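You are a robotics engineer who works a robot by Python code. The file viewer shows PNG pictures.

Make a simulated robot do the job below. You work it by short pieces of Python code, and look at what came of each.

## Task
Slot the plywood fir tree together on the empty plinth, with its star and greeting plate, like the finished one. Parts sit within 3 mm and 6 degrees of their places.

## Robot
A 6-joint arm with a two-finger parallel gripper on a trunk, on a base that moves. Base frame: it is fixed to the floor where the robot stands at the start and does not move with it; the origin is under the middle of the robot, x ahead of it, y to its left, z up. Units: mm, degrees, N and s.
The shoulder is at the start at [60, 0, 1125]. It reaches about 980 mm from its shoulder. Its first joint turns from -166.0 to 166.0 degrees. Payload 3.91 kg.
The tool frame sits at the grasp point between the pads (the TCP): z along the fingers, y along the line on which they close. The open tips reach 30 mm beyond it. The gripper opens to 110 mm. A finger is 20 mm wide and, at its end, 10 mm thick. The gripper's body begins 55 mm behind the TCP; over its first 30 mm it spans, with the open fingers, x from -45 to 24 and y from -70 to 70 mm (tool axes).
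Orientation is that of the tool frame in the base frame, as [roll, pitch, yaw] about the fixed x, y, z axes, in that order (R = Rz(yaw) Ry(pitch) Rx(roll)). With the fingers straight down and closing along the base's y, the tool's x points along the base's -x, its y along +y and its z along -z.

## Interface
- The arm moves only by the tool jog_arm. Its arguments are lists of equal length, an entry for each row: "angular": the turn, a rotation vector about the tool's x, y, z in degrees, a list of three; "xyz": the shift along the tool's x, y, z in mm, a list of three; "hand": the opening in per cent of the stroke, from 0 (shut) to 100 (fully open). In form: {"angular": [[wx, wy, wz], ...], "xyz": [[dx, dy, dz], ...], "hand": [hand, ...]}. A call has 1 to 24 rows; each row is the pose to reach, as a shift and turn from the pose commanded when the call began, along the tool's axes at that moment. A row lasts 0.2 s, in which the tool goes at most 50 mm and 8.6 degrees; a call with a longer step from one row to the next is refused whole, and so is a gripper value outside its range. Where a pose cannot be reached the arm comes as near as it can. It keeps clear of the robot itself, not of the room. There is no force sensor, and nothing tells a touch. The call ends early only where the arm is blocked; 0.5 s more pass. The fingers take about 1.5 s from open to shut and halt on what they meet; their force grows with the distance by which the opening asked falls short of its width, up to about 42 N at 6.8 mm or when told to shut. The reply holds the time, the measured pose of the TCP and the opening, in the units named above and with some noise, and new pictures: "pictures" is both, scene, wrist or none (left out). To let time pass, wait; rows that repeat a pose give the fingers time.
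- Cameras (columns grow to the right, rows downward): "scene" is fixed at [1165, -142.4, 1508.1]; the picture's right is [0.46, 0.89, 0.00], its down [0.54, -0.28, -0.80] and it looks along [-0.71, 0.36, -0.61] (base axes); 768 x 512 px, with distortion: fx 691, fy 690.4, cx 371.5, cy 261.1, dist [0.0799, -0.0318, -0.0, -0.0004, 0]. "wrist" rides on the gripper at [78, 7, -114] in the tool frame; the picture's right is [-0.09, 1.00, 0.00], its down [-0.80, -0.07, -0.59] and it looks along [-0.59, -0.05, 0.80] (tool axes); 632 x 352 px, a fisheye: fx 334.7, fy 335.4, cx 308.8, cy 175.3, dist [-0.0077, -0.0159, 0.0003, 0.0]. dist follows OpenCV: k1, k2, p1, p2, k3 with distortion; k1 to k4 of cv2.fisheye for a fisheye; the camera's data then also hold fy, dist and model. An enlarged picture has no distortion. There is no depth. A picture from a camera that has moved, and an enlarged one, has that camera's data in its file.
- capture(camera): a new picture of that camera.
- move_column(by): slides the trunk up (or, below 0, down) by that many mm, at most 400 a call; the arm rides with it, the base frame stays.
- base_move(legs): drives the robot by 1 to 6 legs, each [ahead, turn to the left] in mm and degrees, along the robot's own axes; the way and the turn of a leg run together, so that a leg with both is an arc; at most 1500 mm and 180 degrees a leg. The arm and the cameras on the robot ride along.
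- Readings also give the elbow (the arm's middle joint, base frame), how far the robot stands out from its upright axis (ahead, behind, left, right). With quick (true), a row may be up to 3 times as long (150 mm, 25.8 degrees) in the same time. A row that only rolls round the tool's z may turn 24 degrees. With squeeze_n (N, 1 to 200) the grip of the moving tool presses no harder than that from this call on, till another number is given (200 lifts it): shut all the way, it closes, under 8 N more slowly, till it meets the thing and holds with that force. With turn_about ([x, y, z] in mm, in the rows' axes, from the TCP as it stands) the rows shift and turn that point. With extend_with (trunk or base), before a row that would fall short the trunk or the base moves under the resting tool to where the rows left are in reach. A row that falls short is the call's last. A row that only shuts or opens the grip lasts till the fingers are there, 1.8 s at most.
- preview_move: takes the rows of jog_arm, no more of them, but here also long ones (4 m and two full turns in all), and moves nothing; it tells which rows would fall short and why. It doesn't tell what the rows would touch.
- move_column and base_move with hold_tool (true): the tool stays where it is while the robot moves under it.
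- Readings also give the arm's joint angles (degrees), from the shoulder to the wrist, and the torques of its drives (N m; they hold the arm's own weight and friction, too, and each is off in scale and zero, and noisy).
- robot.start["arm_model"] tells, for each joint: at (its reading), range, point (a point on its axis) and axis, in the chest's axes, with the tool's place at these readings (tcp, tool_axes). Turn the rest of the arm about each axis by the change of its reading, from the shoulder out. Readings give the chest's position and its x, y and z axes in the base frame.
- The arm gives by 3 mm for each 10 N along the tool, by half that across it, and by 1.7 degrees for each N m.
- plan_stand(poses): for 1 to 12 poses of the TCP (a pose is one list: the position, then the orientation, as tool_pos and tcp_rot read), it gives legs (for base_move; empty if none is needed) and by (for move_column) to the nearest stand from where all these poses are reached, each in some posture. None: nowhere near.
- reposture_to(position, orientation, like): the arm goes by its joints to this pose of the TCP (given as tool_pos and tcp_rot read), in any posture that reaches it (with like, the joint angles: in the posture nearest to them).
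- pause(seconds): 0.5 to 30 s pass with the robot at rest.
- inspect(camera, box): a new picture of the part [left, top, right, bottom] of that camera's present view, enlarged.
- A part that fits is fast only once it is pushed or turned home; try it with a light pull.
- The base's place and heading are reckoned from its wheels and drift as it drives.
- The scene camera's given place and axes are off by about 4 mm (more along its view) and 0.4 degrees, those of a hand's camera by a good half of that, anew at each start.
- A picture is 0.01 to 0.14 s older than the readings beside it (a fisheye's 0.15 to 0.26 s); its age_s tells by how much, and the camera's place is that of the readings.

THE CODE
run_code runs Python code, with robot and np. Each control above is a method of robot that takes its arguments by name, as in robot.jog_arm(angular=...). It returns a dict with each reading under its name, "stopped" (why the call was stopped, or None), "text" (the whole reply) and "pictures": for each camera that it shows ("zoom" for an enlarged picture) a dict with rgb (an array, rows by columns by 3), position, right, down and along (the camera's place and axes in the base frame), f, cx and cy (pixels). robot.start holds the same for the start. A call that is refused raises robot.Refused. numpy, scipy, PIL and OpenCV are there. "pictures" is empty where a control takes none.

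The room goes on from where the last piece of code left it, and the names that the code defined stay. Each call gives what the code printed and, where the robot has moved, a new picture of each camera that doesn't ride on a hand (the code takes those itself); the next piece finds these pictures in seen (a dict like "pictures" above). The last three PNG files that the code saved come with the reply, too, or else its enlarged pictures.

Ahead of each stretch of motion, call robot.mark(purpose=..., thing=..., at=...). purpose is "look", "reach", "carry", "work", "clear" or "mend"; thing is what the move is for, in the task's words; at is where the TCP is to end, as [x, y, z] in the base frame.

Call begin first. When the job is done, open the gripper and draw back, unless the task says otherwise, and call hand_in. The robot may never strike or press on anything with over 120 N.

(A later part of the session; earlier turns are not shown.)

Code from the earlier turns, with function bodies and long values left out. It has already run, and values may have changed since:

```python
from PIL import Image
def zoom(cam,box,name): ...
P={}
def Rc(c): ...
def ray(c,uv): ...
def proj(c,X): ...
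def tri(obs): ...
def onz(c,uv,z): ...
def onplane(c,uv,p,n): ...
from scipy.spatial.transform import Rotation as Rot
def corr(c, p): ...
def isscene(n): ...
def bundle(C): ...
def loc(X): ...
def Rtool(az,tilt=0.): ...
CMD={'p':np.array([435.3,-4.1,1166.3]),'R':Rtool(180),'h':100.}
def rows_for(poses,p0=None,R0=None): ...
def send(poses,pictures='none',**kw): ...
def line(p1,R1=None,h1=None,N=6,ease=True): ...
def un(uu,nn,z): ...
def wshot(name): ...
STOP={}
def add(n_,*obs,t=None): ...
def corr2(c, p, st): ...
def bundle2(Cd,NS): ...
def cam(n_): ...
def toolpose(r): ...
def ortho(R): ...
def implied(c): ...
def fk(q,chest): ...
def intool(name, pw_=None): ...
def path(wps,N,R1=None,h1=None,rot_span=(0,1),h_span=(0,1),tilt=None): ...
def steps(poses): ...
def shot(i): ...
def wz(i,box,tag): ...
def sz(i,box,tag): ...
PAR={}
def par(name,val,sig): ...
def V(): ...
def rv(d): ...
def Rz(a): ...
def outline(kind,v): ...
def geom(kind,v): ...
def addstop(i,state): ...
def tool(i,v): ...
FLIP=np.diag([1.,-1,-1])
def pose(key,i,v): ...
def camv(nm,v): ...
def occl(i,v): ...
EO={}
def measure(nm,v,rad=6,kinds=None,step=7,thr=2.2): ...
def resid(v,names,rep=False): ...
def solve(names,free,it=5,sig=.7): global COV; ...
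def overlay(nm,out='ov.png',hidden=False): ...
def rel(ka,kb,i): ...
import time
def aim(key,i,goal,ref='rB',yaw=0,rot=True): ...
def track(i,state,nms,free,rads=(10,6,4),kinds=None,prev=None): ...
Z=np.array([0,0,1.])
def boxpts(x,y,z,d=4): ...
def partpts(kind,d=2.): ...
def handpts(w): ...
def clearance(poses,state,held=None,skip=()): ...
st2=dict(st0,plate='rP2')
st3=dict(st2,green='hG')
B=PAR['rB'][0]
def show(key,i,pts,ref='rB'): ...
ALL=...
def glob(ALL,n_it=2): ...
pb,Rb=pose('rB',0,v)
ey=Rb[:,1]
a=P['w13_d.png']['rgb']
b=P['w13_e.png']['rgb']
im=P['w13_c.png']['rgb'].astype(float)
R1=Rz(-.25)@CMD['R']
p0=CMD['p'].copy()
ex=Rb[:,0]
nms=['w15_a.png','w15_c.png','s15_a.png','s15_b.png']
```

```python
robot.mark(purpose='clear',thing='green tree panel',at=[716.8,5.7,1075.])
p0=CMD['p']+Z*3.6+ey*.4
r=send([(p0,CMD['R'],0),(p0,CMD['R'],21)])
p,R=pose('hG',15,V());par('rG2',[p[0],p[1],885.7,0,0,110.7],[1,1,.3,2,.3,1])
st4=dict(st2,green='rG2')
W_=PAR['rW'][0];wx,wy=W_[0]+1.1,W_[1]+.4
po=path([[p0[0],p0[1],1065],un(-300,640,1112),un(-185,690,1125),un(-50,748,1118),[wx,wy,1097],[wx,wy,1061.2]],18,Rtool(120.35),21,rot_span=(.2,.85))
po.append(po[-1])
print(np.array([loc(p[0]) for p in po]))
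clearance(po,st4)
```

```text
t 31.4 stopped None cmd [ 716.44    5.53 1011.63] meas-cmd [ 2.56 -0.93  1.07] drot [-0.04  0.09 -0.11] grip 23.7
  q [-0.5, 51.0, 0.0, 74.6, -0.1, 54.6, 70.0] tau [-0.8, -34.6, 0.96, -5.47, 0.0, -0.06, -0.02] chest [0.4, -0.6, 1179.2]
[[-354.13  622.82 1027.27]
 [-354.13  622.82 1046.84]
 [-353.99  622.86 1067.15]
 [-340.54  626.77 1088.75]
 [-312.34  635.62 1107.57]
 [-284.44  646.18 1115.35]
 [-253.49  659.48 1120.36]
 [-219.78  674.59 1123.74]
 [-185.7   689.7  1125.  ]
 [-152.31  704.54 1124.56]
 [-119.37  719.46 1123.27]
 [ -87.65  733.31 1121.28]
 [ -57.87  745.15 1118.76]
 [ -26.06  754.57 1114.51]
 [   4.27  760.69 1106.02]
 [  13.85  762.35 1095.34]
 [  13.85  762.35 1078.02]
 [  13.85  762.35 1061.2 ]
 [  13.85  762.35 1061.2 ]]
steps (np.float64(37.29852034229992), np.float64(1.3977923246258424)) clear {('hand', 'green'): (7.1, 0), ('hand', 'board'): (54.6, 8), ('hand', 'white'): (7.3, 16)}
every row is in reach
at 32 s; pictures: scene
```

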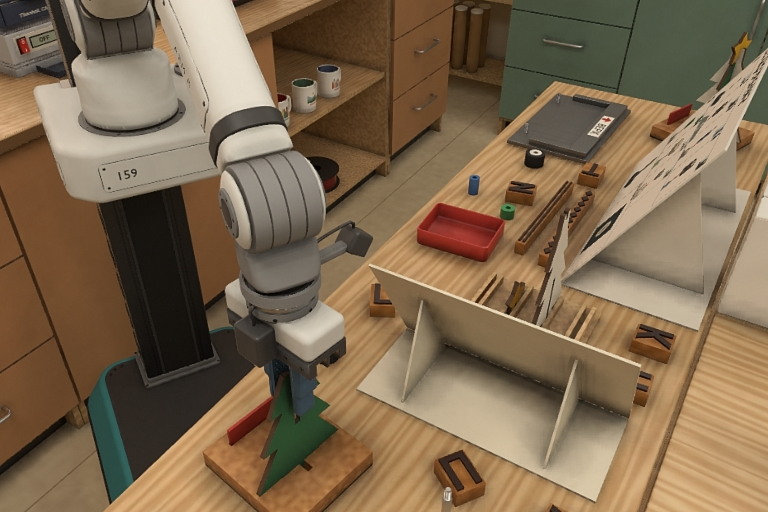

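```python
shot(16);wz(16,[195,0,395,200],'a');sz(16,[215,330,395,510],'a')
nms=['w16_a.png','s16_a.png']
track(16,st4,nms,['rG2'],rads=(12,8,5,3))
show('rG2',16,[(0,0,0),(0,0,140)])
overlay('w16_a.png','ov2.png')
tilt=abs(rel('rG2','rB',16)[1][0])
if tilt<1.5:
    robot.mark(purpose='reach',thing='white tree panel',at=[float(wx),float(wy),1061.2])
    r=send(po)
    shot(17);wz(17,[205,0,405,200],'a');wz(17,[140,0,300,160],'b');sz(17,[485,185,635,335],'a');sz(17,[215,345,395,512],'b')
    nms=['w17_a.png','w17_b.png','s17_a.png']
    track(17,st4,nms,[],rads=(10,7,4))
    v=V();tp,tR=tool(17,v);p,R=pose('rW',17,v)
    print('white in tool: top',tR.T@(p+R@[0,0,155]-tp),'bottom',tR.T@(p-tp),np.degrees(Rot.from_matrix(FLIP@tR.T@R).as_rotvec()))
    overlay('w17_a.png','ov1.png');overlay('s17_a.png','ov3.png');Image.fromarray(P['s17_b.png']['rgb']).save('ov4.png')
```

```text
w16_a.png 656 med 0.28 p90 1.13
s16_a.png 370 med 0.25 p90 0.62
tool-cmd [1.54 0.99 0.  ] [-0.4   0.56 -0.12] vs readings [-0.1   1.73  0.23 -0.37  0.36 -0.01]
rG2 in rB [array([ 0.5 ,  0.33, -0.01]), array([  0.52,  -0.2 , 139.99])] rot [ 0.22  0.01 -0.24]
t 35.8 stopped None cmd [ 652.85  393.9  1061.2 ] meas-cmd [ 1.95 -0.7   1.6 ] drot [ 0.14 -0.04  0.25] grip 23.7
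  q [-33.5, 56.4, 0.0, 55.4, -0.1, 68.1, 93.0] tau [-0.7, -37.31, 0.92, -6.15, 0.05, -0.17, -0.1] chest [0.2, -0.6, 1179.3]
w17_a.png 349 med 0.22 p90 1.99
w17_b.png 164 med 0.13 p90 0.37
s17_a.png 231 med 0.18 p90 0.38
tool-cmd [ 1.5  -0.96  0.33] [-0.   -0.12  0.16] vs readings [-0.11 -0.08 -0.88 -0.1  -0.1  -0.09]
white in tool: top [ 1.84 -2.09 20.08] bottom [  1.99  -2.28 175.08] [ 0.07 -0.06 -0.11]
at 36 s; pictures: scene, ov1.png, ov3.png, ov4.png
```

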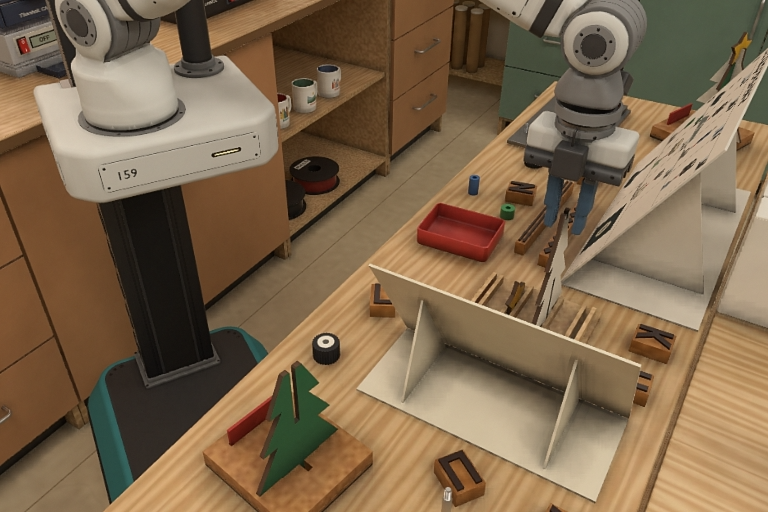

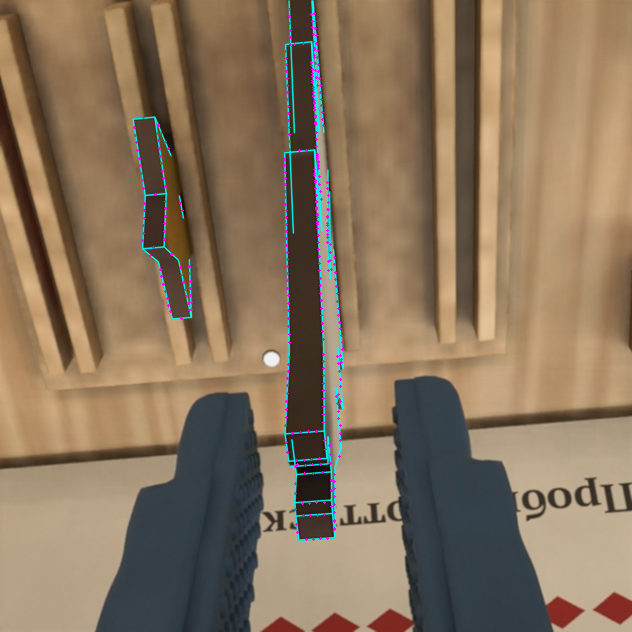

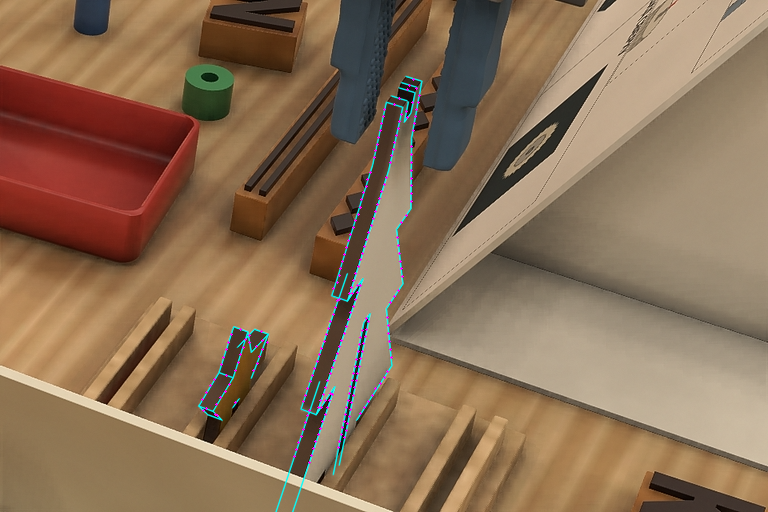

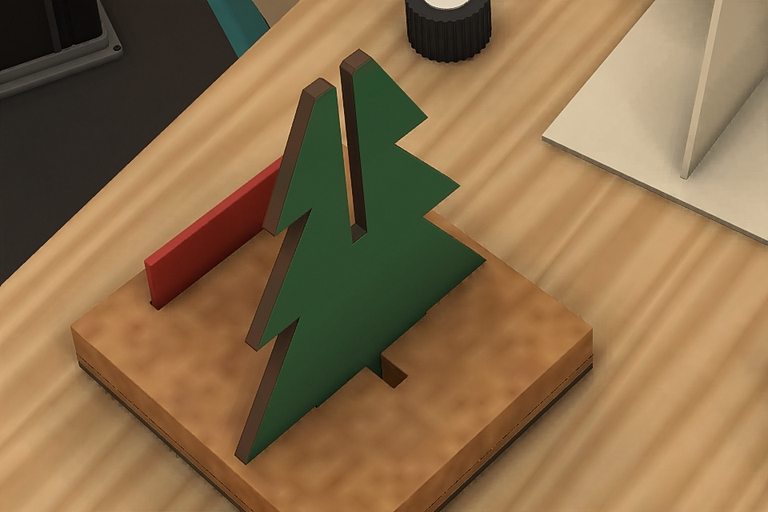

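```python
p0=CMD['p']+CMD['R']@np.array([1.9,-2.15,0.8])
r=send([(p0,CMD['R'],15),(p0,CMD['R'],0)])
par('hW',[0,0,174.3,0,0,0],[1.5,.5,1.5,.6,.6,.5])
st5=dict(st4,white='hW')
B=PAR['rB'][0]
tgt=np.array([B[0]-1.6,B[1]-1.0,B[2]+140+8+16+174.3])
po=path([[p0[0],p0[1],1095],un(0,752,1150),un(-60,722,1222),un(-185,672,1268),un(-310,634,1262),[tgt[0],tgt[1],1243],tgt],22,Rtool(200.78),rot_span=(.15,.92))
po.append(po[-1])
print(np.array([loc(p[0]) for p in po]))
clearance(po,st5,('white','hW'))
shot(18);wz(18,[205,0,405,200],'a')
```

```text
t 36.6 stopped None cmd [ 650.03  394.45 1060.4 ] meas-cmd [ 1.27 -0.25 -0.1 ] drot [ 0.14 -0.04  0.25] grip 5.5
  q [-33.6, 56.1, 0.0, 56.2, 0.0, 67.6, 93.1] tau [-0.55, -36.51, 1.27, -6.17, 0.04, -0.17, -0.07] chest [0.3, -0.5, 1179.2]
[[  15.74  760.19 1072.13]
 [  15.74  760.19 1087.29]
 [  14.93  759.77 1105.43]
 [   9.53  756.95 1126.39]
 [   0.78  752.4  1148.21]
 [ -10.75  746.48 1170.07]
 [ -27.35  738.06 1192.49]
 [ -47.48  728.06 1212.62]
 [ -69.29  717.67 1227.86]
 [ -94.45  706.75 1241.97]
 [-122.41  695.47 1254.58]
 [-151.63  684.29 1263.8 ]
 [-180.51  673.63 1267.91]
 [-208.69  663.87 1267.78]
 [-236.88  655.06 1266.98]
 [-263.98  647.13 1265.65]
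 [-288.99  640.01 1263.91]
 [-311.23  633.65 1261.86]
 [-335.22  626.92 1256.3 ]
 [-351.29  622.5  1247.48]
 [-353.28  621.96 1236.99]
 [-353.28  621.96 1224.  ]
 [-353.28  621.96 1224.  ]]
steps (np.float64(32.680058060955005), np.float64(7.996726178746929)) clear {('part', 'board'): (36.6, 12), ('part', 'poster'): (44.5, 0), ('part', 'rails'): (1.1, 0), ('part', 'star'): (36.0, 3), ('part', 'green'): (8.7, 21)}
every row is in reach
at 37 s; pictures: scene, w18.png, w18_a.png
```

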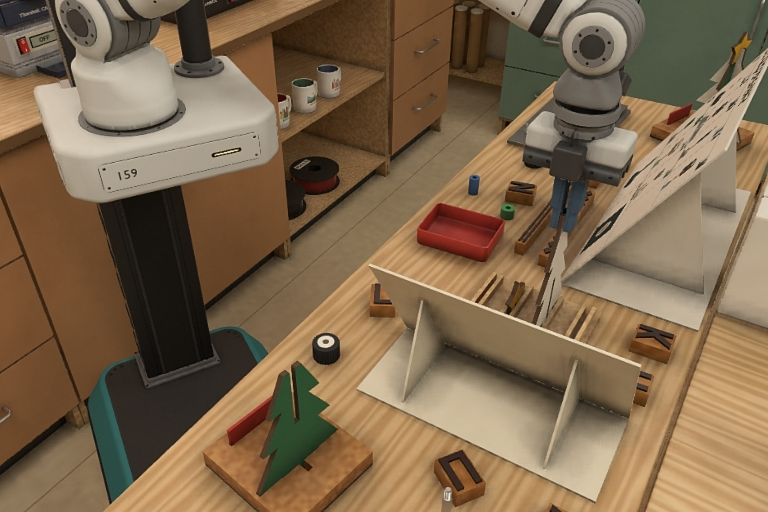

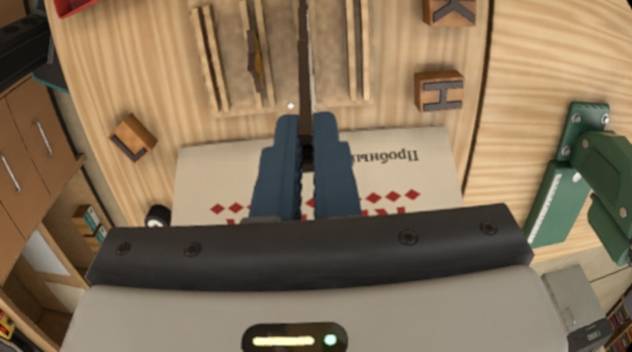

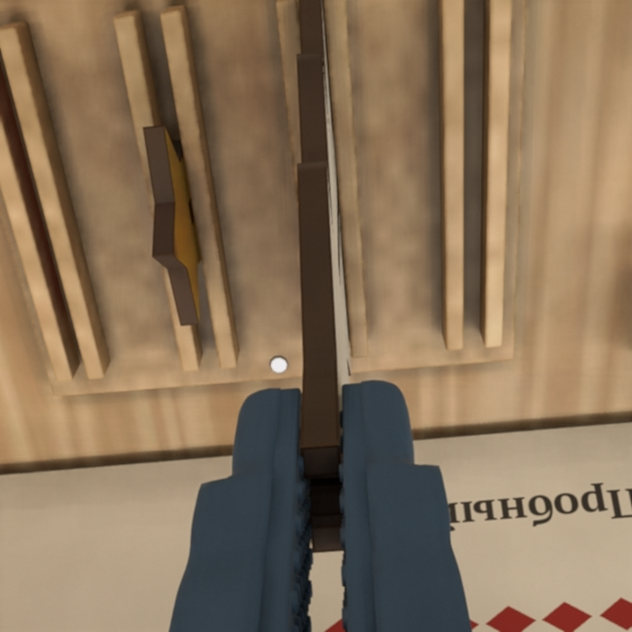

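```python
robot.mark(purpose='carry',thing='white tree panel',at=[float(B[0]),float(B[1]),1060.])
r=send(po)
shot(19);wz(19,[205,0,405,200],'a');wz(19,[255,0,355,100],'c');sz(19,[190,215,400,425],'a');sz(19,[235,315,355,405],'b');sz(19,[200,345,400,512],'d')
Image.fromarray(P['w19_c.png']['rgb']).save('o1.png');Image.fromarray(P['s19_a.png']['rgb']).save('o2.png');Image.fromarray(P['s19_b.png']['rgb']).save('o3.png')
```

```text
t 41.7 stopped None cmd [ 715.27    5.83 1224.  ] meas-cmd [ 0.23 -0.73  1.3 ] drot [-0.   -0.   -0.08] grip 5.4
  q [-0.5, 39.7, 0.0, 61.1, 0.0, 79.2, -20.2] tau [-0.52, -32.45, 1.06, -6.5, 0.03, 0.07, -0.12] chest [0.4, -0.6, 1179.3]
at 42 s; pictures: scene, o1.png, o2.png, o3.png
```

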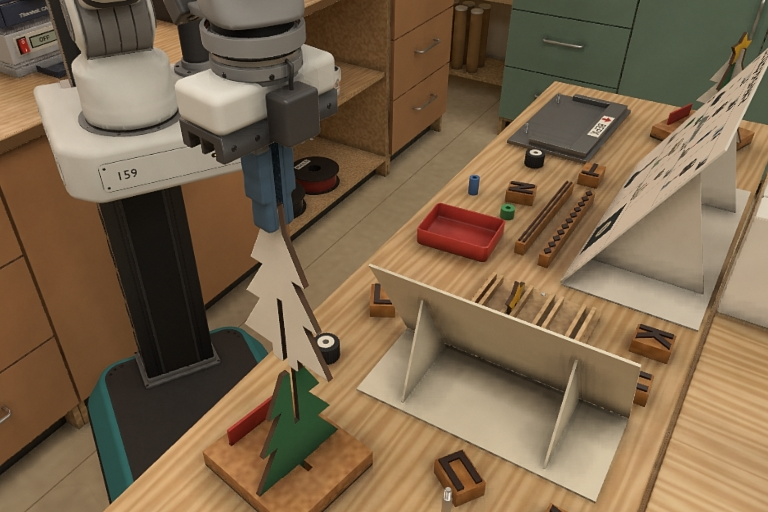

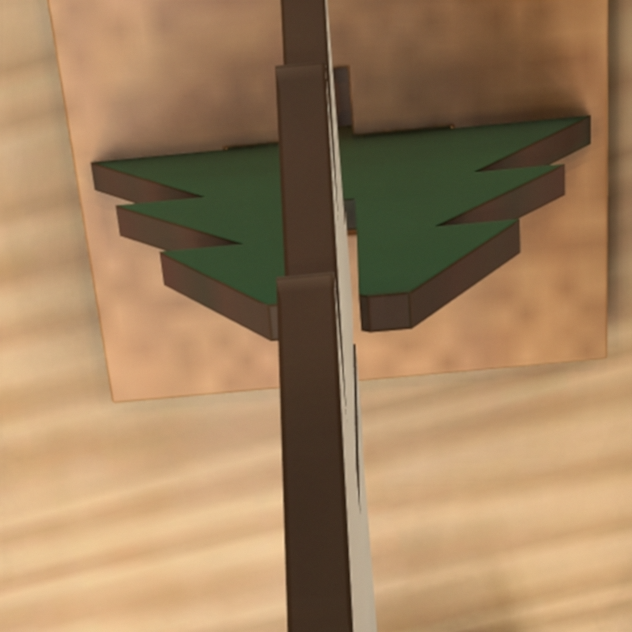

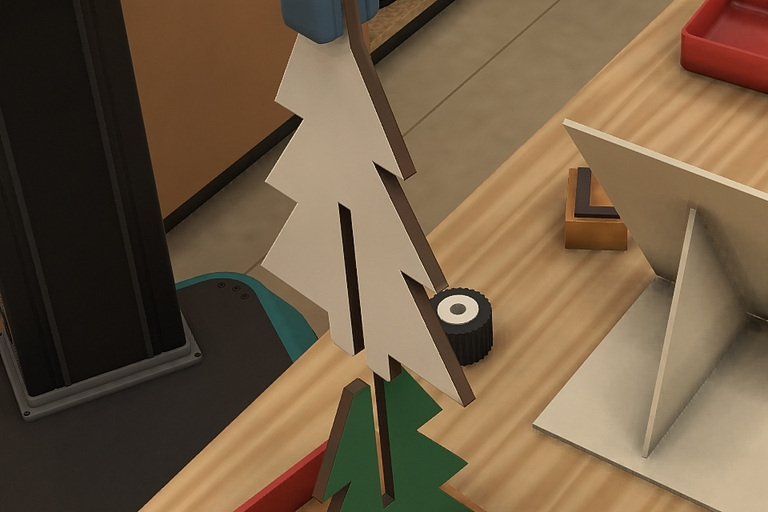

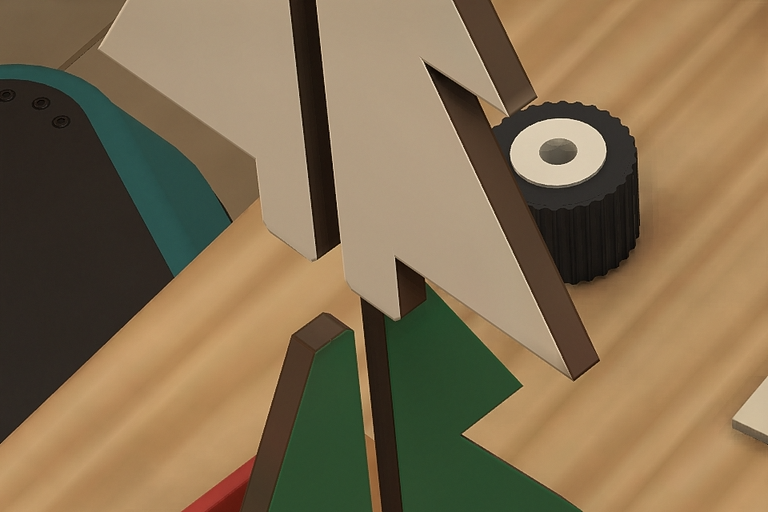

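```python
nms=['w19_a.png','w19_c.png','s19_a.png','s19_b.png','s19_d.png']
addstop(19,st5)
PAR['shW'][0][2]=PAR['shW'][1][2]=4.8;PAR['shW'][0][3]=PAR['shW'][1][3]=1.5
X,E=geom('white',V());m=len(X)//2;print(m,X[[6,8,10,m-7,m-9]])
# tool x points to the robot; part y = z cross x
v=V();p,R=pose('hW',19,v);print(proj(camv('s19_b.png',v),X[[6,m+6,m-7,2*m-7]]@R.T+p));print(proj(camv('w19_c.png',v),X[[8,m+8,10,m+10]]@R.T+p))
Xg,_=geom('green',v);p,R=pose('rG2',19,v);print(proj(camv('w19_c.png',v),Xg[[3,27,20,44]]@R.T+p))
for nm in nms: EO[nm]=[]
overlay('s19_b.png','ov1.png',True);overlay('w19_c.png','ov2.png',True)
```

```text
32 [[ 57.79  -2.99   0.  ]
 [ 46.86  -2.99  49.9 ]
 [ 33.83  -2.99  94.81]
 [-57.79  -2.99   0.  ]
 [-46.86  -2.99  49.9 ]]
[[125.48  29.77]
 [ 98.88  47.04]
 [601.09 356.78]
 [574.58 377.63]]
[[323.53  58.66]
 [273.53  63.59]
 [332.28 269.08]
 [274.53 274.41]]
[[589.41 139.29]
 [589.43 110.69]
 [ 95.5  184.92]
 [ 91.25 157.12]]
at 42 s; pictures: ov1.png, ov2.png
```

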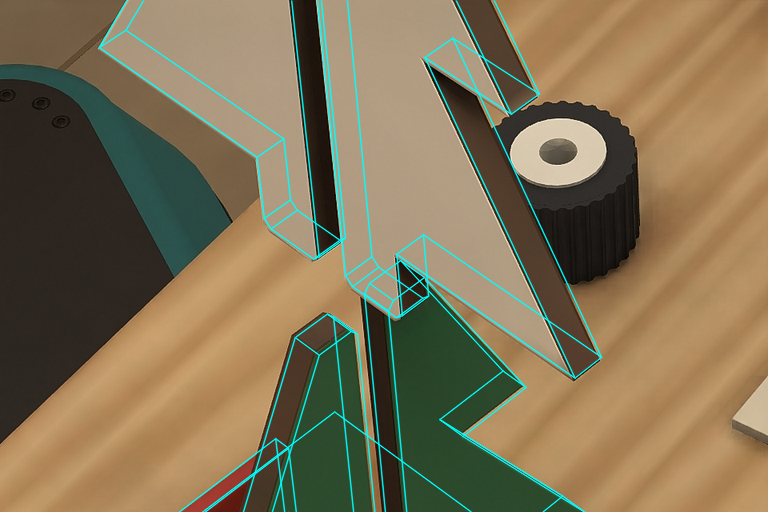

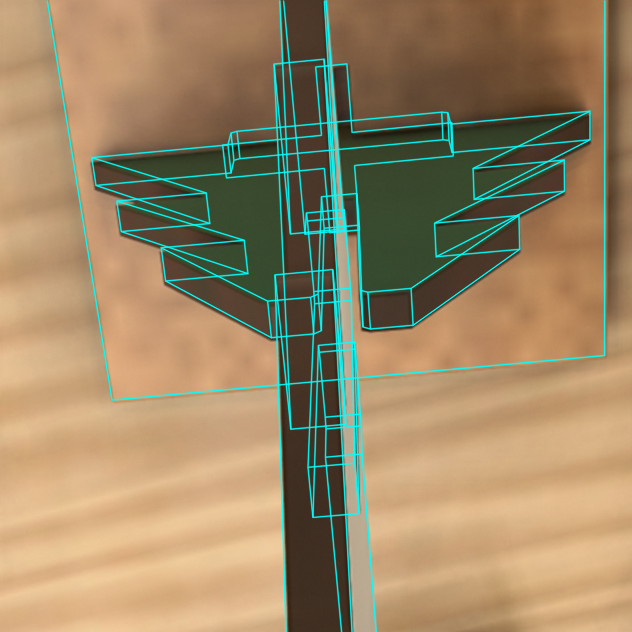

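```python
for rad in (7,5,3.5):
    for nm in nms: measure(nm,V(),rad)
    solve(nms,['t19','hW','rG2','shW'],it=3)
resid(V(),nms,True)
show('hW',19,[(0,0,-16),(0,0,64),(0,0,160)]);show('rG2',19,[(0,0,0),(0,0,64),(0,0,140)])
# the plinth's slot rims are blurred by shading in the wrist pictures: leave them out
_measure=measure
def measure(nm,v,rad=6,kinds=None,**k):
    _measure(nm,v,rad,kinds,**k)
    if not isscene(nm) and STOP[nm] not in (0,104,6,7): EO[nm]=[o for o in EO[nm] if not(o[0]=='plinth' and o[2]>=4)]
PAR['rG2'][1][2]=PAR['rB'][0][2];PAR['rG2'][2][2]=3;PAR['rG2'][1][3]=0
ALL2=ALL+['w17_a.png','w17_b.png','s17_a.png','s17_b.png','w15_a.png','w15_c.png','s15_a.png','s15_b.png']+nms
t0=time.time();glob(ALL2);print(time.time()-t0)
for k in COV:
    if k[0]!='t': print(k,PAR[k][0],COV[k])
show('hG',15,[(0,0,0),(0,0,140)])
show('hW',19,[(0,0,-16),(0,0,64),(0,0,160)]);show('rG2',19,[(0,0,0),(0,0,64),(0,0,140)])
overlay('s19_b.png','ov1.png');overlay('w19_c.png','ov2.png')
```

```text
w19_a.png 469 med 0.37 p90 1.32
w19_c.png 906 med 0.28 p90 1.48
s19_a.png 394 med 0.19 p90 0.51
s19_b.png 542 med 0.36 p90 1.0
s19_d.png 564 med 0.19 p90 0.52
hW in rB [array([ -0.68,   1.45, 149.28]), array([ -0.67,   1.45, 229.28]), array([ -0.66,   1.46, 325.28])] rot [ 0.    0.01 89.88]
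rG2 in rB [array([-0.14,  0.06,  0.95]), array([-0.15,  0.03, 64.95]), array([ -0.17,   0.  , 140.95])] rot [ 0.02 -0.01 -0.18]
s_pl.png 344 med 0.13 p90 0.54
w_pl.png 235 med 0.21 p90 0.83
s_r1.png 475 med 0.14 p90 0.43
w_r1.png 404 med 0.16 p90 0.56
w_r2.png 669 med 0.22 p90 0.53
w1_a.png 263 med 0.26 p90 1.85
w1_b.png 290 med 0.26 p90 0.83
s1_a.png 473 med 0.15 p90 0.48
w2_a.png 236 med 0.41 p90 1.54
s2_a.png 412 med 0.34 p90 0.69
w3_a.png 159 med 0.21 p90 0.99
w4_a.png 219 med 0.42 p90 1.35
w4_b.png 187 med 0.16 p90 0.71
w4_c.png 240 med 0.54 p90 1.03
s4_a.png 348 med 0.15 p90 0.57
s4_b.png 326 med 0.31 p90 1.19
w6_b.png 201 med 0.16 p90 0.53
s6_b.png 245 med 0.26 p90 0.91
w7_b.png 195 med 0.11 p90 0.37
s7_b.png 178 med 0.2 p90 0.41
w9_a.png 548 med 0.25 p90 2.06
w9_b.png 425 med 0.17 p90 0.46
s9_a.png 403 med 0.17 p90 0.52
w10_a.png 503 med 0.45 p90 1.88
w10_c.png 391 med 0.33 p90 1.0
s10_a.png 399 med 0.24 p90 0.5
s10_b.png 440 med 0.23 p90 0.61
w17_a.png 356 med 0.21 p90 1.98
w17_b.png 165 med 0.15 p90 0.38
s17_a.png 235 med 0.16 p90 0.32
s17_b.png 499 med 0.18 p90 0.44
w15_a.png 479 med 0.48 p90 1.71
w15_c.png 362 med 0.33 p90 0.99
s15_a.png 380 med 0.26 p90 0.55
s15_b.png 476 med 0.29 p90 0.6
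w19_a.png 458 med 0.37 p90 1.43
w19_c.png 872 med 0.27 p90 1.33
s19_a.png 394 med 0.19 p90 0.48
s19_b.png 540 med 0.22 p90 1.03
s19_d.png 563 med 0.14 p90 0.43
71.36935639381409
ps [ 3.73 -1.21 -5.57  0.14  0.24  0.15] [0.61 0.69 0.79 0.03 0.04 0.04]
pw [ 0.3  -1.45 -1.14 -0.18  0.05 -0.06] [0.3  0.45 0.59 0.04 0.05 0.05]
shB [ 61.74 -51.85  87.85  71.88  36.63   2.52  26.61   3.5   17.57   3.54] [0.06 0.05 0.09 0.07 0.05 0.02 0.03 0.01 0.02 0.01]
rB [716.68   7.03 885.59   0.    -0.01 110.79] [0.3  0.3  0.61 0.02 0.02 0.05]
shP [35.73 39.11  3.84] [0.04 0.12 0.02]
shT [57.93 28.05 49.91 46.95 18.08 94.81 33.95  5.97] [0.06 0.05 0.06 0.05 0.05 0.1  0.04 0.01]
shG [ 25.9   15.68   1.37  12.07 139.73   4.99   1.57   3.44  63.79] [0.05 0.11 0.18 0.03 0.14 0.03 0.05 0.02 0.1 ]
shW [  3.31  64.05   5.49   1.44  17.05  15.95   1.33  12.1  139.98   9.98
 165.86   5.12   1.15   3.53 152.83] [0.03 0.14 0.75 0.14 0.05 0.09 0.14 0.07 0.25 0.03 0.16 0.04 0.06 0.03
 0.19]
shS [29.94 16.02  3.4  -7.13  5.97] [0.04 0.04 0.6  0.12 0.02]
rP [574.09 348.52 870.92  -0.22  -0.07 120.4 ] [0.39 0.42 0.63 0.15 0.13 0.07]
rS [612.73 371.25 894.68  -0.03  -0.   120.4 ] [0.39 0.41 0.63 0.07 0.07 0.06]
rW [651.51 394.   886.53  -0.05  -0.02 120.42] [0.4  0.43 0.63 0.03 0.04 0.05]
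rG [690.21 416.77 886.66  -0.02  -0.01 120.45] [0.41 0.44 0.63 0.04 0.05 0.06]
hP [ 0.44  0.08 52.71 -0.11 -0.41 -0.09] [0.33 0.25 0.63 0.05 0.07 0.08]
rP2 [649.45 -19.06 870.31   0.46   0.02 111.04] [0.34 0.33 0.61 0.35 0.18 0.12]
hG [  0.72   0.04 126.26  -0.    -0.07   0.05] [0.34 0.25 0.61 0.04 0.05 0.06]
rG2 [716.63   6.88 886.44   0.01  -0.03 110.57] [0.3  0.3  0.61 0.04 0.04 0.06]
hW [  0.15   0.11 174.09  -0.04   0.04  -0.05] [0.34 0.25 0.62 0.04 0.05 0.06]
hG in rB [array([ 0.19, -0.36,  0.83]), array([ -0.16,  -0.83, 140.82])] rot [ 0.19 -0.14 -0.26]
hW in rB [array([ -0.74,   1.46, 149.37]), array([ -0.75,   1.48, 229.37]), array([ -0.76,   1.5 , 325.37])] rot [-0.01  0.01 89.84]
rG2 in rB [array([-0.12,  0.1 ,  0.85]), array([-0.14,  0.09, 64.85]), array([ -0.17,   0.08, 140.85])] rot [ 0.01 -0.02 -0.21]
at 42 s; pictures: ov1.png, ov2.png
```

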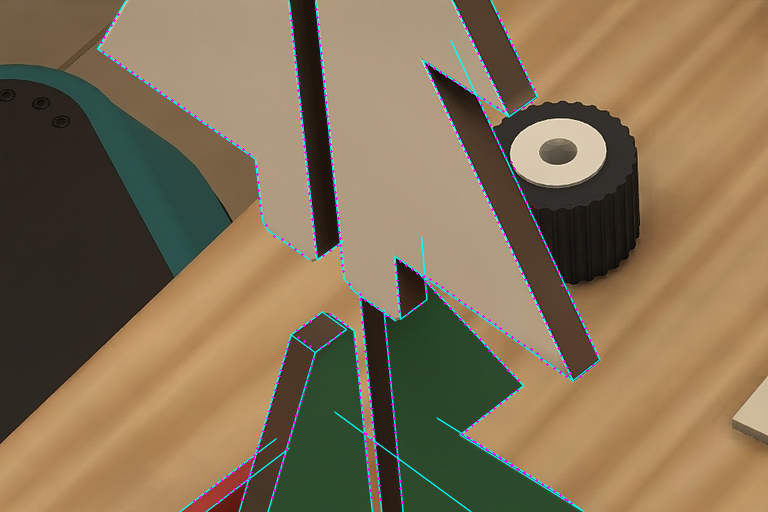

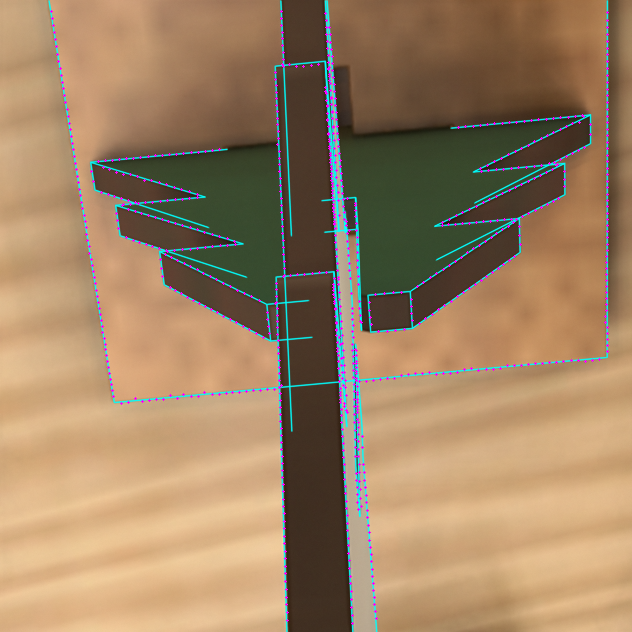

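```python
v=V();pb,Rb=pose('rB',0,v);ex,ey=Rb[:,0],Rb[:,1]
p,R=tool(19,v);print('tool-cmd',Rb.T@(p-CMD['p']))
robot.mark(purpose='work',thing='white tree panel',at=[float(pb[0]),float(pb[1]),1060.])
p0=CMD['p'].copy();R1=Rz(.1)@CMD['R'];c_=ex*.65-ey*1.3
po=[(p0+c_*f-Z*dz,R1,0) for f,dz in [(.9,3),(1,8),(1,18),(1,36),(1,56),(1,72),(1,81),(1,86),(1,90),(1,93),(1,93)]]
r=send(po)
shot(20);wz(20,[205,0,405,200],'a');wz(20,[255,0,355,100],'c');sz(20,[185,290,410,512],'a');sz(20,[235,365,355,455],'b')
nms=['w20_a.png','w20_c.png','s20_a.png','s20_b.png']
PAR['rG3']=[a.copy() for a in PAR['rG2']];PAR['rG3'][1]=PAR['rG3'][0].copy();PAR['rG3'][2]=np.array([.4,.4,.2,1.5,.2,.7])
st6=dict(st5,green='rG3')
track(20,st6,nms,['rG3'],rads=(10,7,5,3.5),prev=(19,-2))
show('hW',20,[(0,0,-16),(0,0,64),(0,0,160)]);show('rG3',20,[(0,0,0),(0,0,64),(0,0,140)])
overlay('s20_b.png','ov1.png');overlay('w20_c.png','ov2.png');Image.fromarray(P['s20_a.png']['rgb']).save('o2.png')
```

```text
tool-cmd [-0.19 -0.52  1.04]
t 44.1 stopped None cmd [ 716.25    6.9  1131.  ] meas-cmd [-0.45 -0.3   1.  ] drot [-0.   -0.   -0.18] grip 5.4
  q [-0.6, 43.0, 0.0, 69.9, 0.0, 67.2, -20.1] tau [-0.67, -33.7, 0.91, -5.78, -0.01, -0.09, -0.1] chest [0.4, -0.5, 1179.3]
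w20_a.png 519 med 0.37 p90 1.3
w20_c.png 862 med 0.22 p90 1.0
s20_a.png 454 med 0.22 p90 0.59
s20_b.png 737 med 0.21 p90 0.63
tool-cmd [0.4  0.83 0.86] [-0.08  0.03 -0.23] vs readings [ 0.04  0.54  0.02 -0.04  0.03 -0.08]
hW in rB [array([ 0.59,  0.09, 56.18]), array([  0.63,   0.08, 136.18]), array([  0.69,   0.06, 232.18])] rot [ 0.03  0.02 89.82]
rG3 in rB [array([-0.05, -0.07,  0.9 ]), array([ 0.08, -0.08, 64.9 ]), array([  0.23,  -0.09, 140.9 ])] rot [ 0.01  0.12 -0.16]
at 44 s; pictures: scene, ov1.png, ov2.png, o2.png
```

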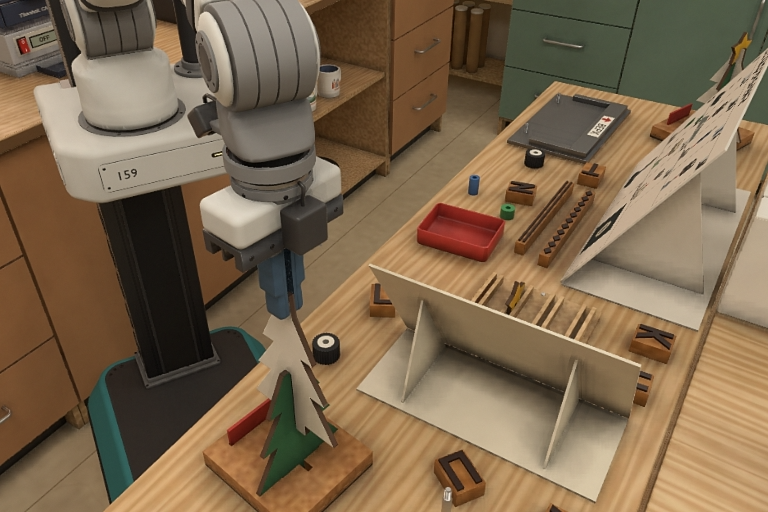

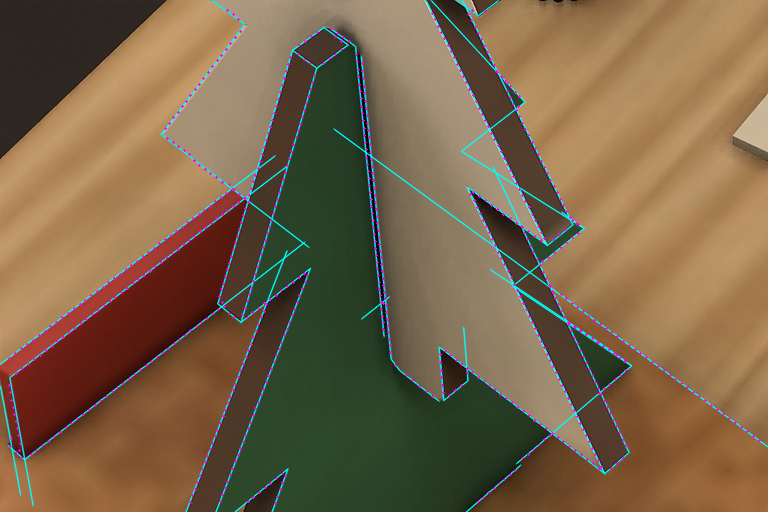

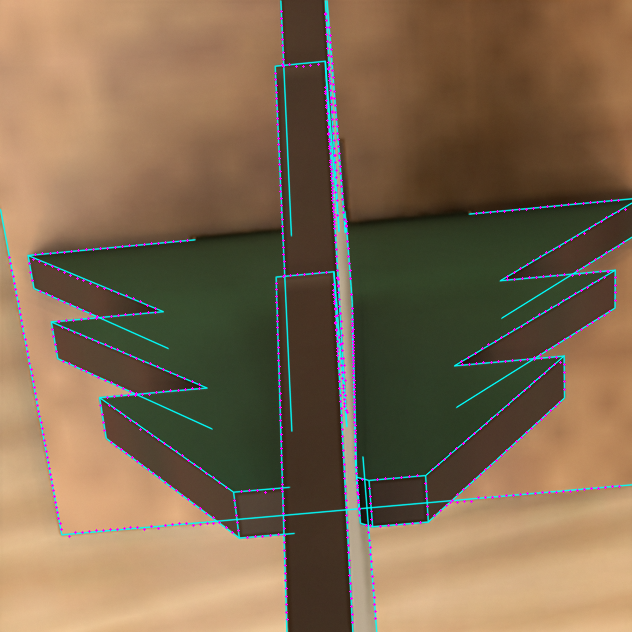

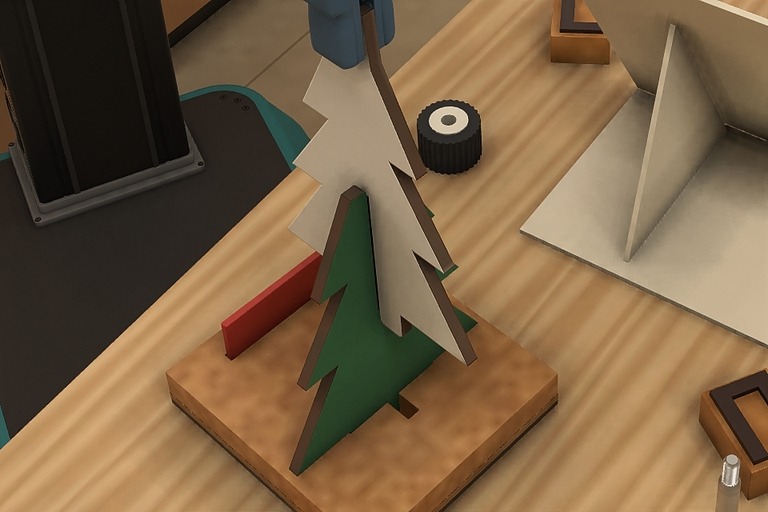

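```python
p0=CMD['p'].copy();R1=CMD['R'];c_=-ex*.65-ey*.05
po=[(p0+c_*f-Z*dz,R1,0) for f,dz in [(.5,6),(1,18),(1,32),(1,43),(1,50),(1,53),(1,53)]]
r=send(po)
shot(21);wz(21,[175,0,435,230],'a');wz(21,[255,0,355,100],'c');sz(21,[185,310,410,512],'a');sz(21,[240,415,360,505],'b')
nms=['w21_a.png','w21_c.png','s21_a.png','s21_b.png']
track(21,st6,nms,['rG3'],rads=(10,7,5,3.5),prev=(20,-2))
show('hW',21,[(0,0,-16),(0,0,64),(0,0,160)]);show('rG3',21,[(0,0,0),(0,0,64),(0,0,140)])
overlay('s21_b.png','ov1.png');overlay('w21_c.png','ov2.png');Image.fromarray(P['s21_b.png']['rgb']).save('o2.png')
```

```text
t 45.7 stopped None cmd [ 716.53    6.31 1078.  ] meas-cmd [ 0.87  0.89 -0.1 ] drot [-0.04  0.09 -0.18] grip 5.4
  q [-0.6, 46.2, 0.0, 72.6, -0.1, 61.2, -20.0] tau [-0.55, -34.9, 1.2, -5.86, 0.1, -0.14, -0.17] chest [0.3, -0.6, 1179.2]
w21_a.png 416 med 0.4 p90 1.02
w21_c.png 717 med 0.25 p90 1.25
s21_a.png 494 med 0.22 p90 0.61
s21_b.png 692 med 0.21 p90 0.58
tool-cmd [1.21 1.26 0.23] [-0.02  0.01 -0.16] vs readings [-0.44  0.    0.16  0.05 -0.12 -0.03]
hW in rB [array([ 0.2 , -0.98,  2.55]), array([ 0.18, -0.94, 82.55]), array([  0.16,  -0.9 , 178.55])] rot [-0.03  0.01 89.89]
rG3 in rB [array([-0.08, -0.51,  0.82]), array([-0.1 , -1.  , 64.82]), array([ -0.13,  -1.58, 140.82])] rot [ 0.44 -0.02 -0.02]
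at 46 s; pictures: scene, ov1.png, ov2.png, o2.png
```

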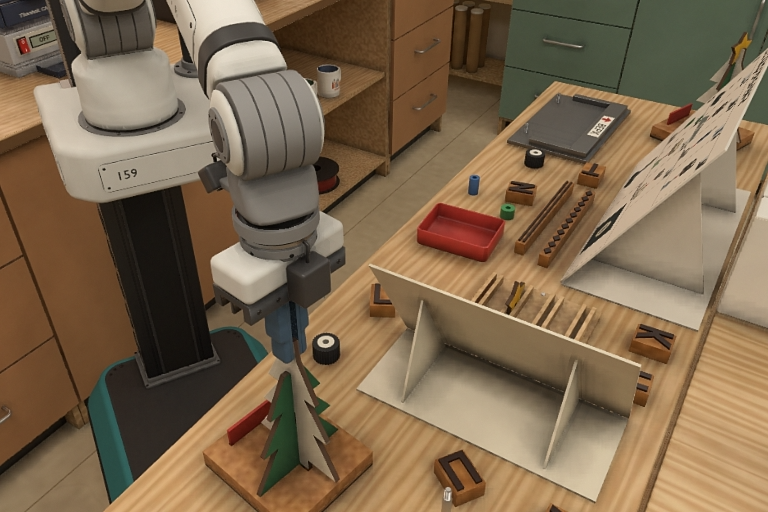

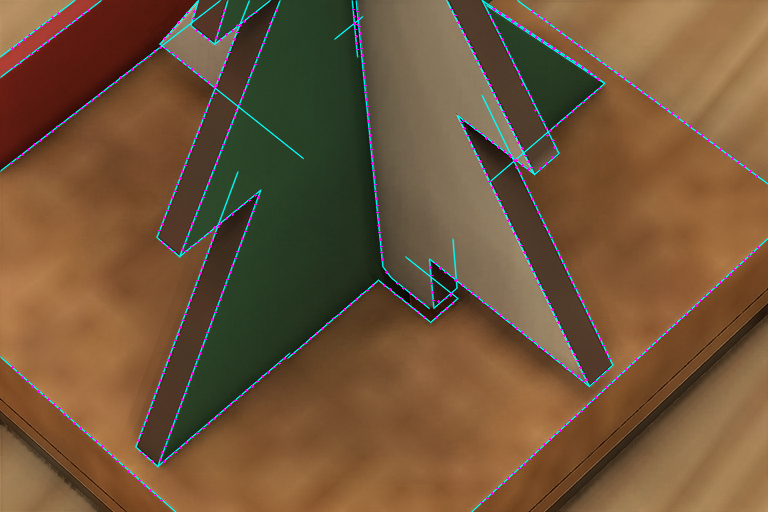

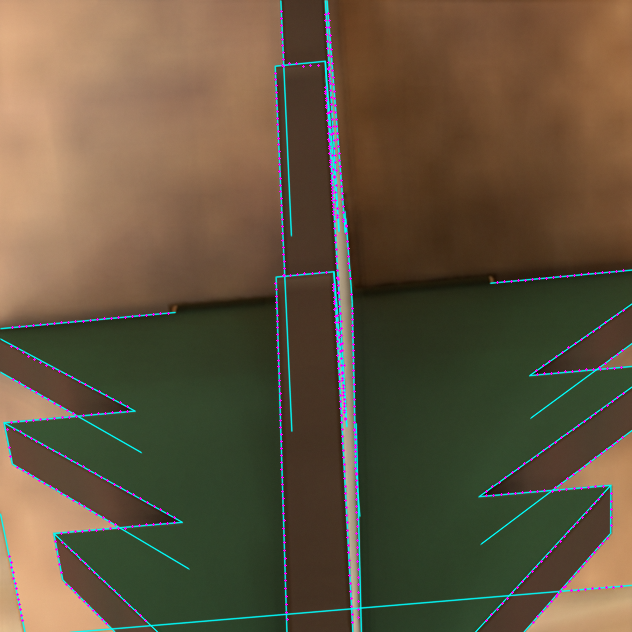

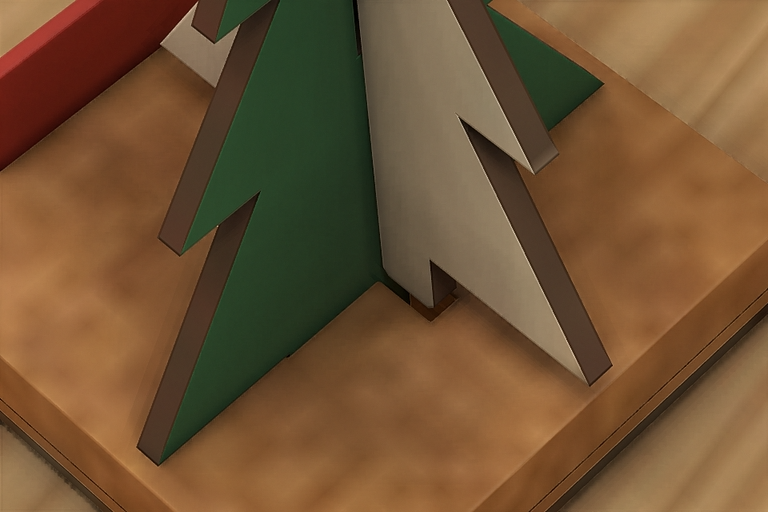

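```python
p0=CMD['p'].copy();c_=-ex*.2+ey*1.0
po=[(p0+c_*f-Z*dz,R1,0) for f,dz in [(1,.4),(1,1.4),(1,3),(1,5),(1,6.3),(1,6.3)]]
r=send(po)
shot(22);wz(22,[175,0,435,230],'a');wz(22,[255,0,355,100],'c');sz(22,[185,310,410,512],'a');sz(22,[240,415,360,505],'b')
nms=['w22_a.png','w22_c.png','s22_a.png','s22_b.png']
track(22,st6,nms,['rG3'],rads=(12,8,5,3.5))
show('hW',22,[(0,0,-16),(0,0,64),(0,0,160)]);show('rG3',22,[(0,0,0),(0,0,64),(0,0,140)])
overlay('s22_b.png','ov1.png');overlay('w22_c.png','ov2.png');Image.fromarray(P['s22_b.png']['rgb']).save('o2.png')
```

```text
t 47.2 stopped None cmd [ 715.66    5.77 1071.7 ] meas-cmd [ 0.54 -0.07  0.2 ] drot [-0.   -0.   -0.18] grip 5.4
  q [-0.5, 46.3, 0.0, 73.4, 0.0, 60.3, -20.1] tau [-0.87, -33.72, 1.35, -5.51, -0.08, -0.15, -0.02] chest [0.5, -0.6, 1179.2]
w22_a.png 413 med 0.43 p90 1.15
w22_c.png 681 med 0.33 p90 1.08
s22_a.png 496 med 0.31 p90 0.58
s22_b.png 686 med 0.25 p90 0.8
tool-cmd [0.51 0.72 0.95] [ 0.06 -0.14 -0.11] vs readings [ 0.01  0.05  0.    0.11 -0.17  0.05]
hW in rB [array([-0.17,  0.3 , -3.03]), array([-0.23,  0.57, 76.97]), array([ -0.29,   0.9 , 172.97])] rot [-0.19  0.12 89.94]
rG3 in rB [array([-0.1 ,  0.02,  0.9 ]), array([-0.06,  0.03, 64.9 ]), array([ -0.01,   0.05, 140.9 ])] rot [-0.01  0.04 -0.06]
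at 47 s; pictures: scene, ov1.png, ov2.png, o2.png
```

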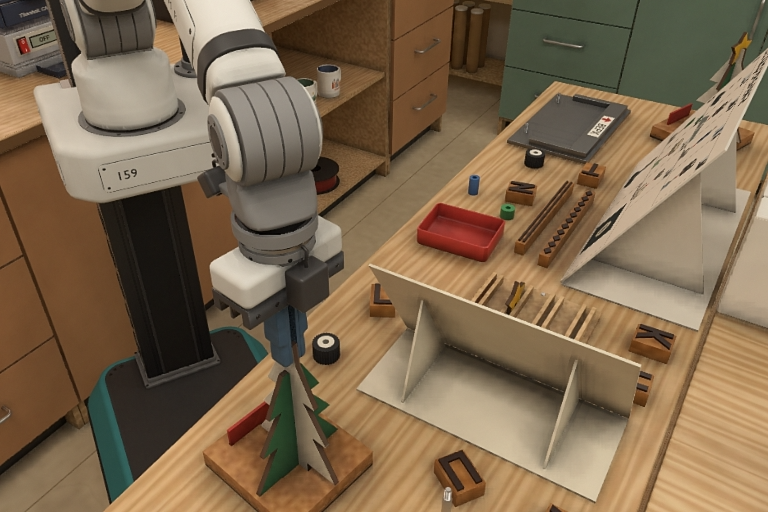

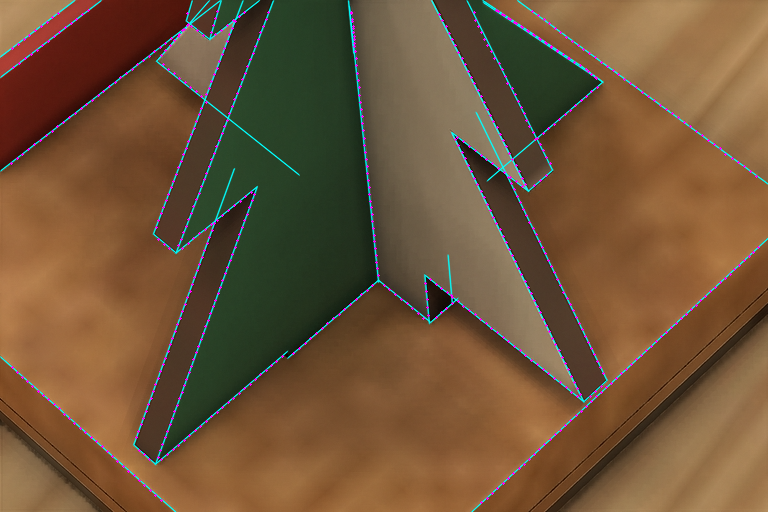

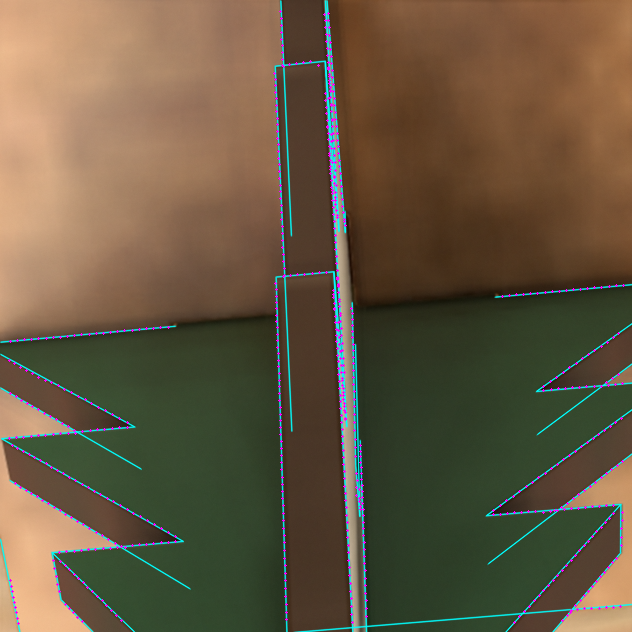

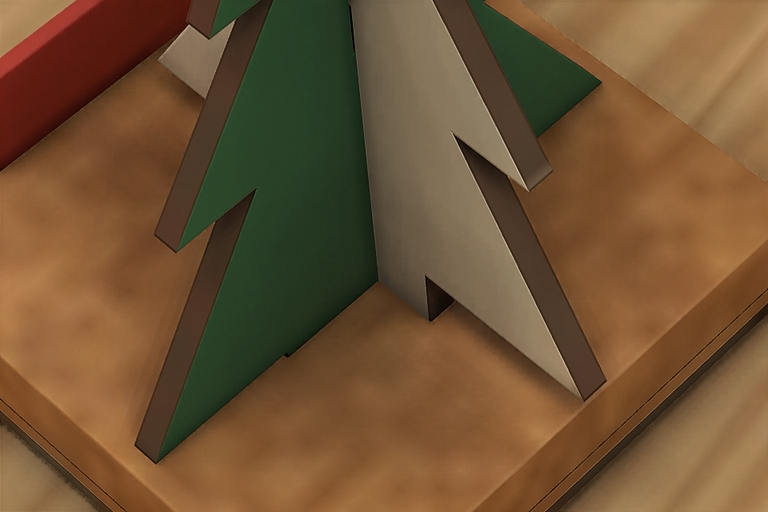

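```python
p0=CMD['p'].copy();c_=ex*.15-ey*.3
po=[(p0+c_*min(1,dz/7)-Z*dz,R1,0) for dz in (3,7,11,14.5,16.8,16.8)]
r=send(po)
shot(23);wz(23,[175,0,435,230],'a');wz(23,[255,0,355,100],'c');sz(23,[185,310,410,512],'a');sz(23,[240,422,360,512],'b')
nms=['w23_a.png','w23_c.png','s23_a.png','s23_b.png']
track(23,st6,nms,['rG3'],rads=(12,8,5,3.5))
show('hW',23,[(0,0,0),(0,0,64),(0,0,160)]);show('rG3',23,[(0,0,0),(0,0,64),(0,0,140)])
overlay('s23_a.png','ov1.png');Image.fromarray(P['s23_a.png']['rgb']).save('o1.png');Image.fromarray(P['s23_b.png']['rgb']).save('o2.png')
```

```text
t 48.5 stopped None cmd [ 715.89    6.02 1054.9 ] meas-cmd [0.01 0.68 4.6 ] drot [-0.02 -0.22 -0.28] grip 5.4
  q [-0.5, 47.2, 0.0, 73.8, 0.1, 58.8, -20.2] tau [-0.56, -27.06, 1.21, -3.47, -0.14, 0.2, -0.01] chest [-1.0, 0.7, 1179.9]
w23_a.png 419 med 0.46 p90 0.99
w23_c.png 607 med 0.27 p90 0.85
s23_a.png 487 med 0.22 p90 0.56
s23_b.png 602 med 0.26 p90 0.57
tool-cmd [0.63 0.52 5.66] [ 0.15 -0.23 -0.2 ] vs readings [ 0.15  0.52  0.81  0.19 -0.04 -0.01]
hW in rB [array([-0.11, -0.34,  0.88]), array([-0.21,  0.  , 64.88]), array([ -0.37,   0.53, 160.88])] rot [-0.32  0.17 89.85]
rG3 in rB [array([-0.  ,  0.03,  0.7 ]), array([-0.05,  0.07, 64.7 ]), array([ -0.11,   0.12, 140.7 ])] rot [-0.03 -0.04 -0.09]
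at 49 s; pictures: scene, ov1.png, o1.png, o2.png
```

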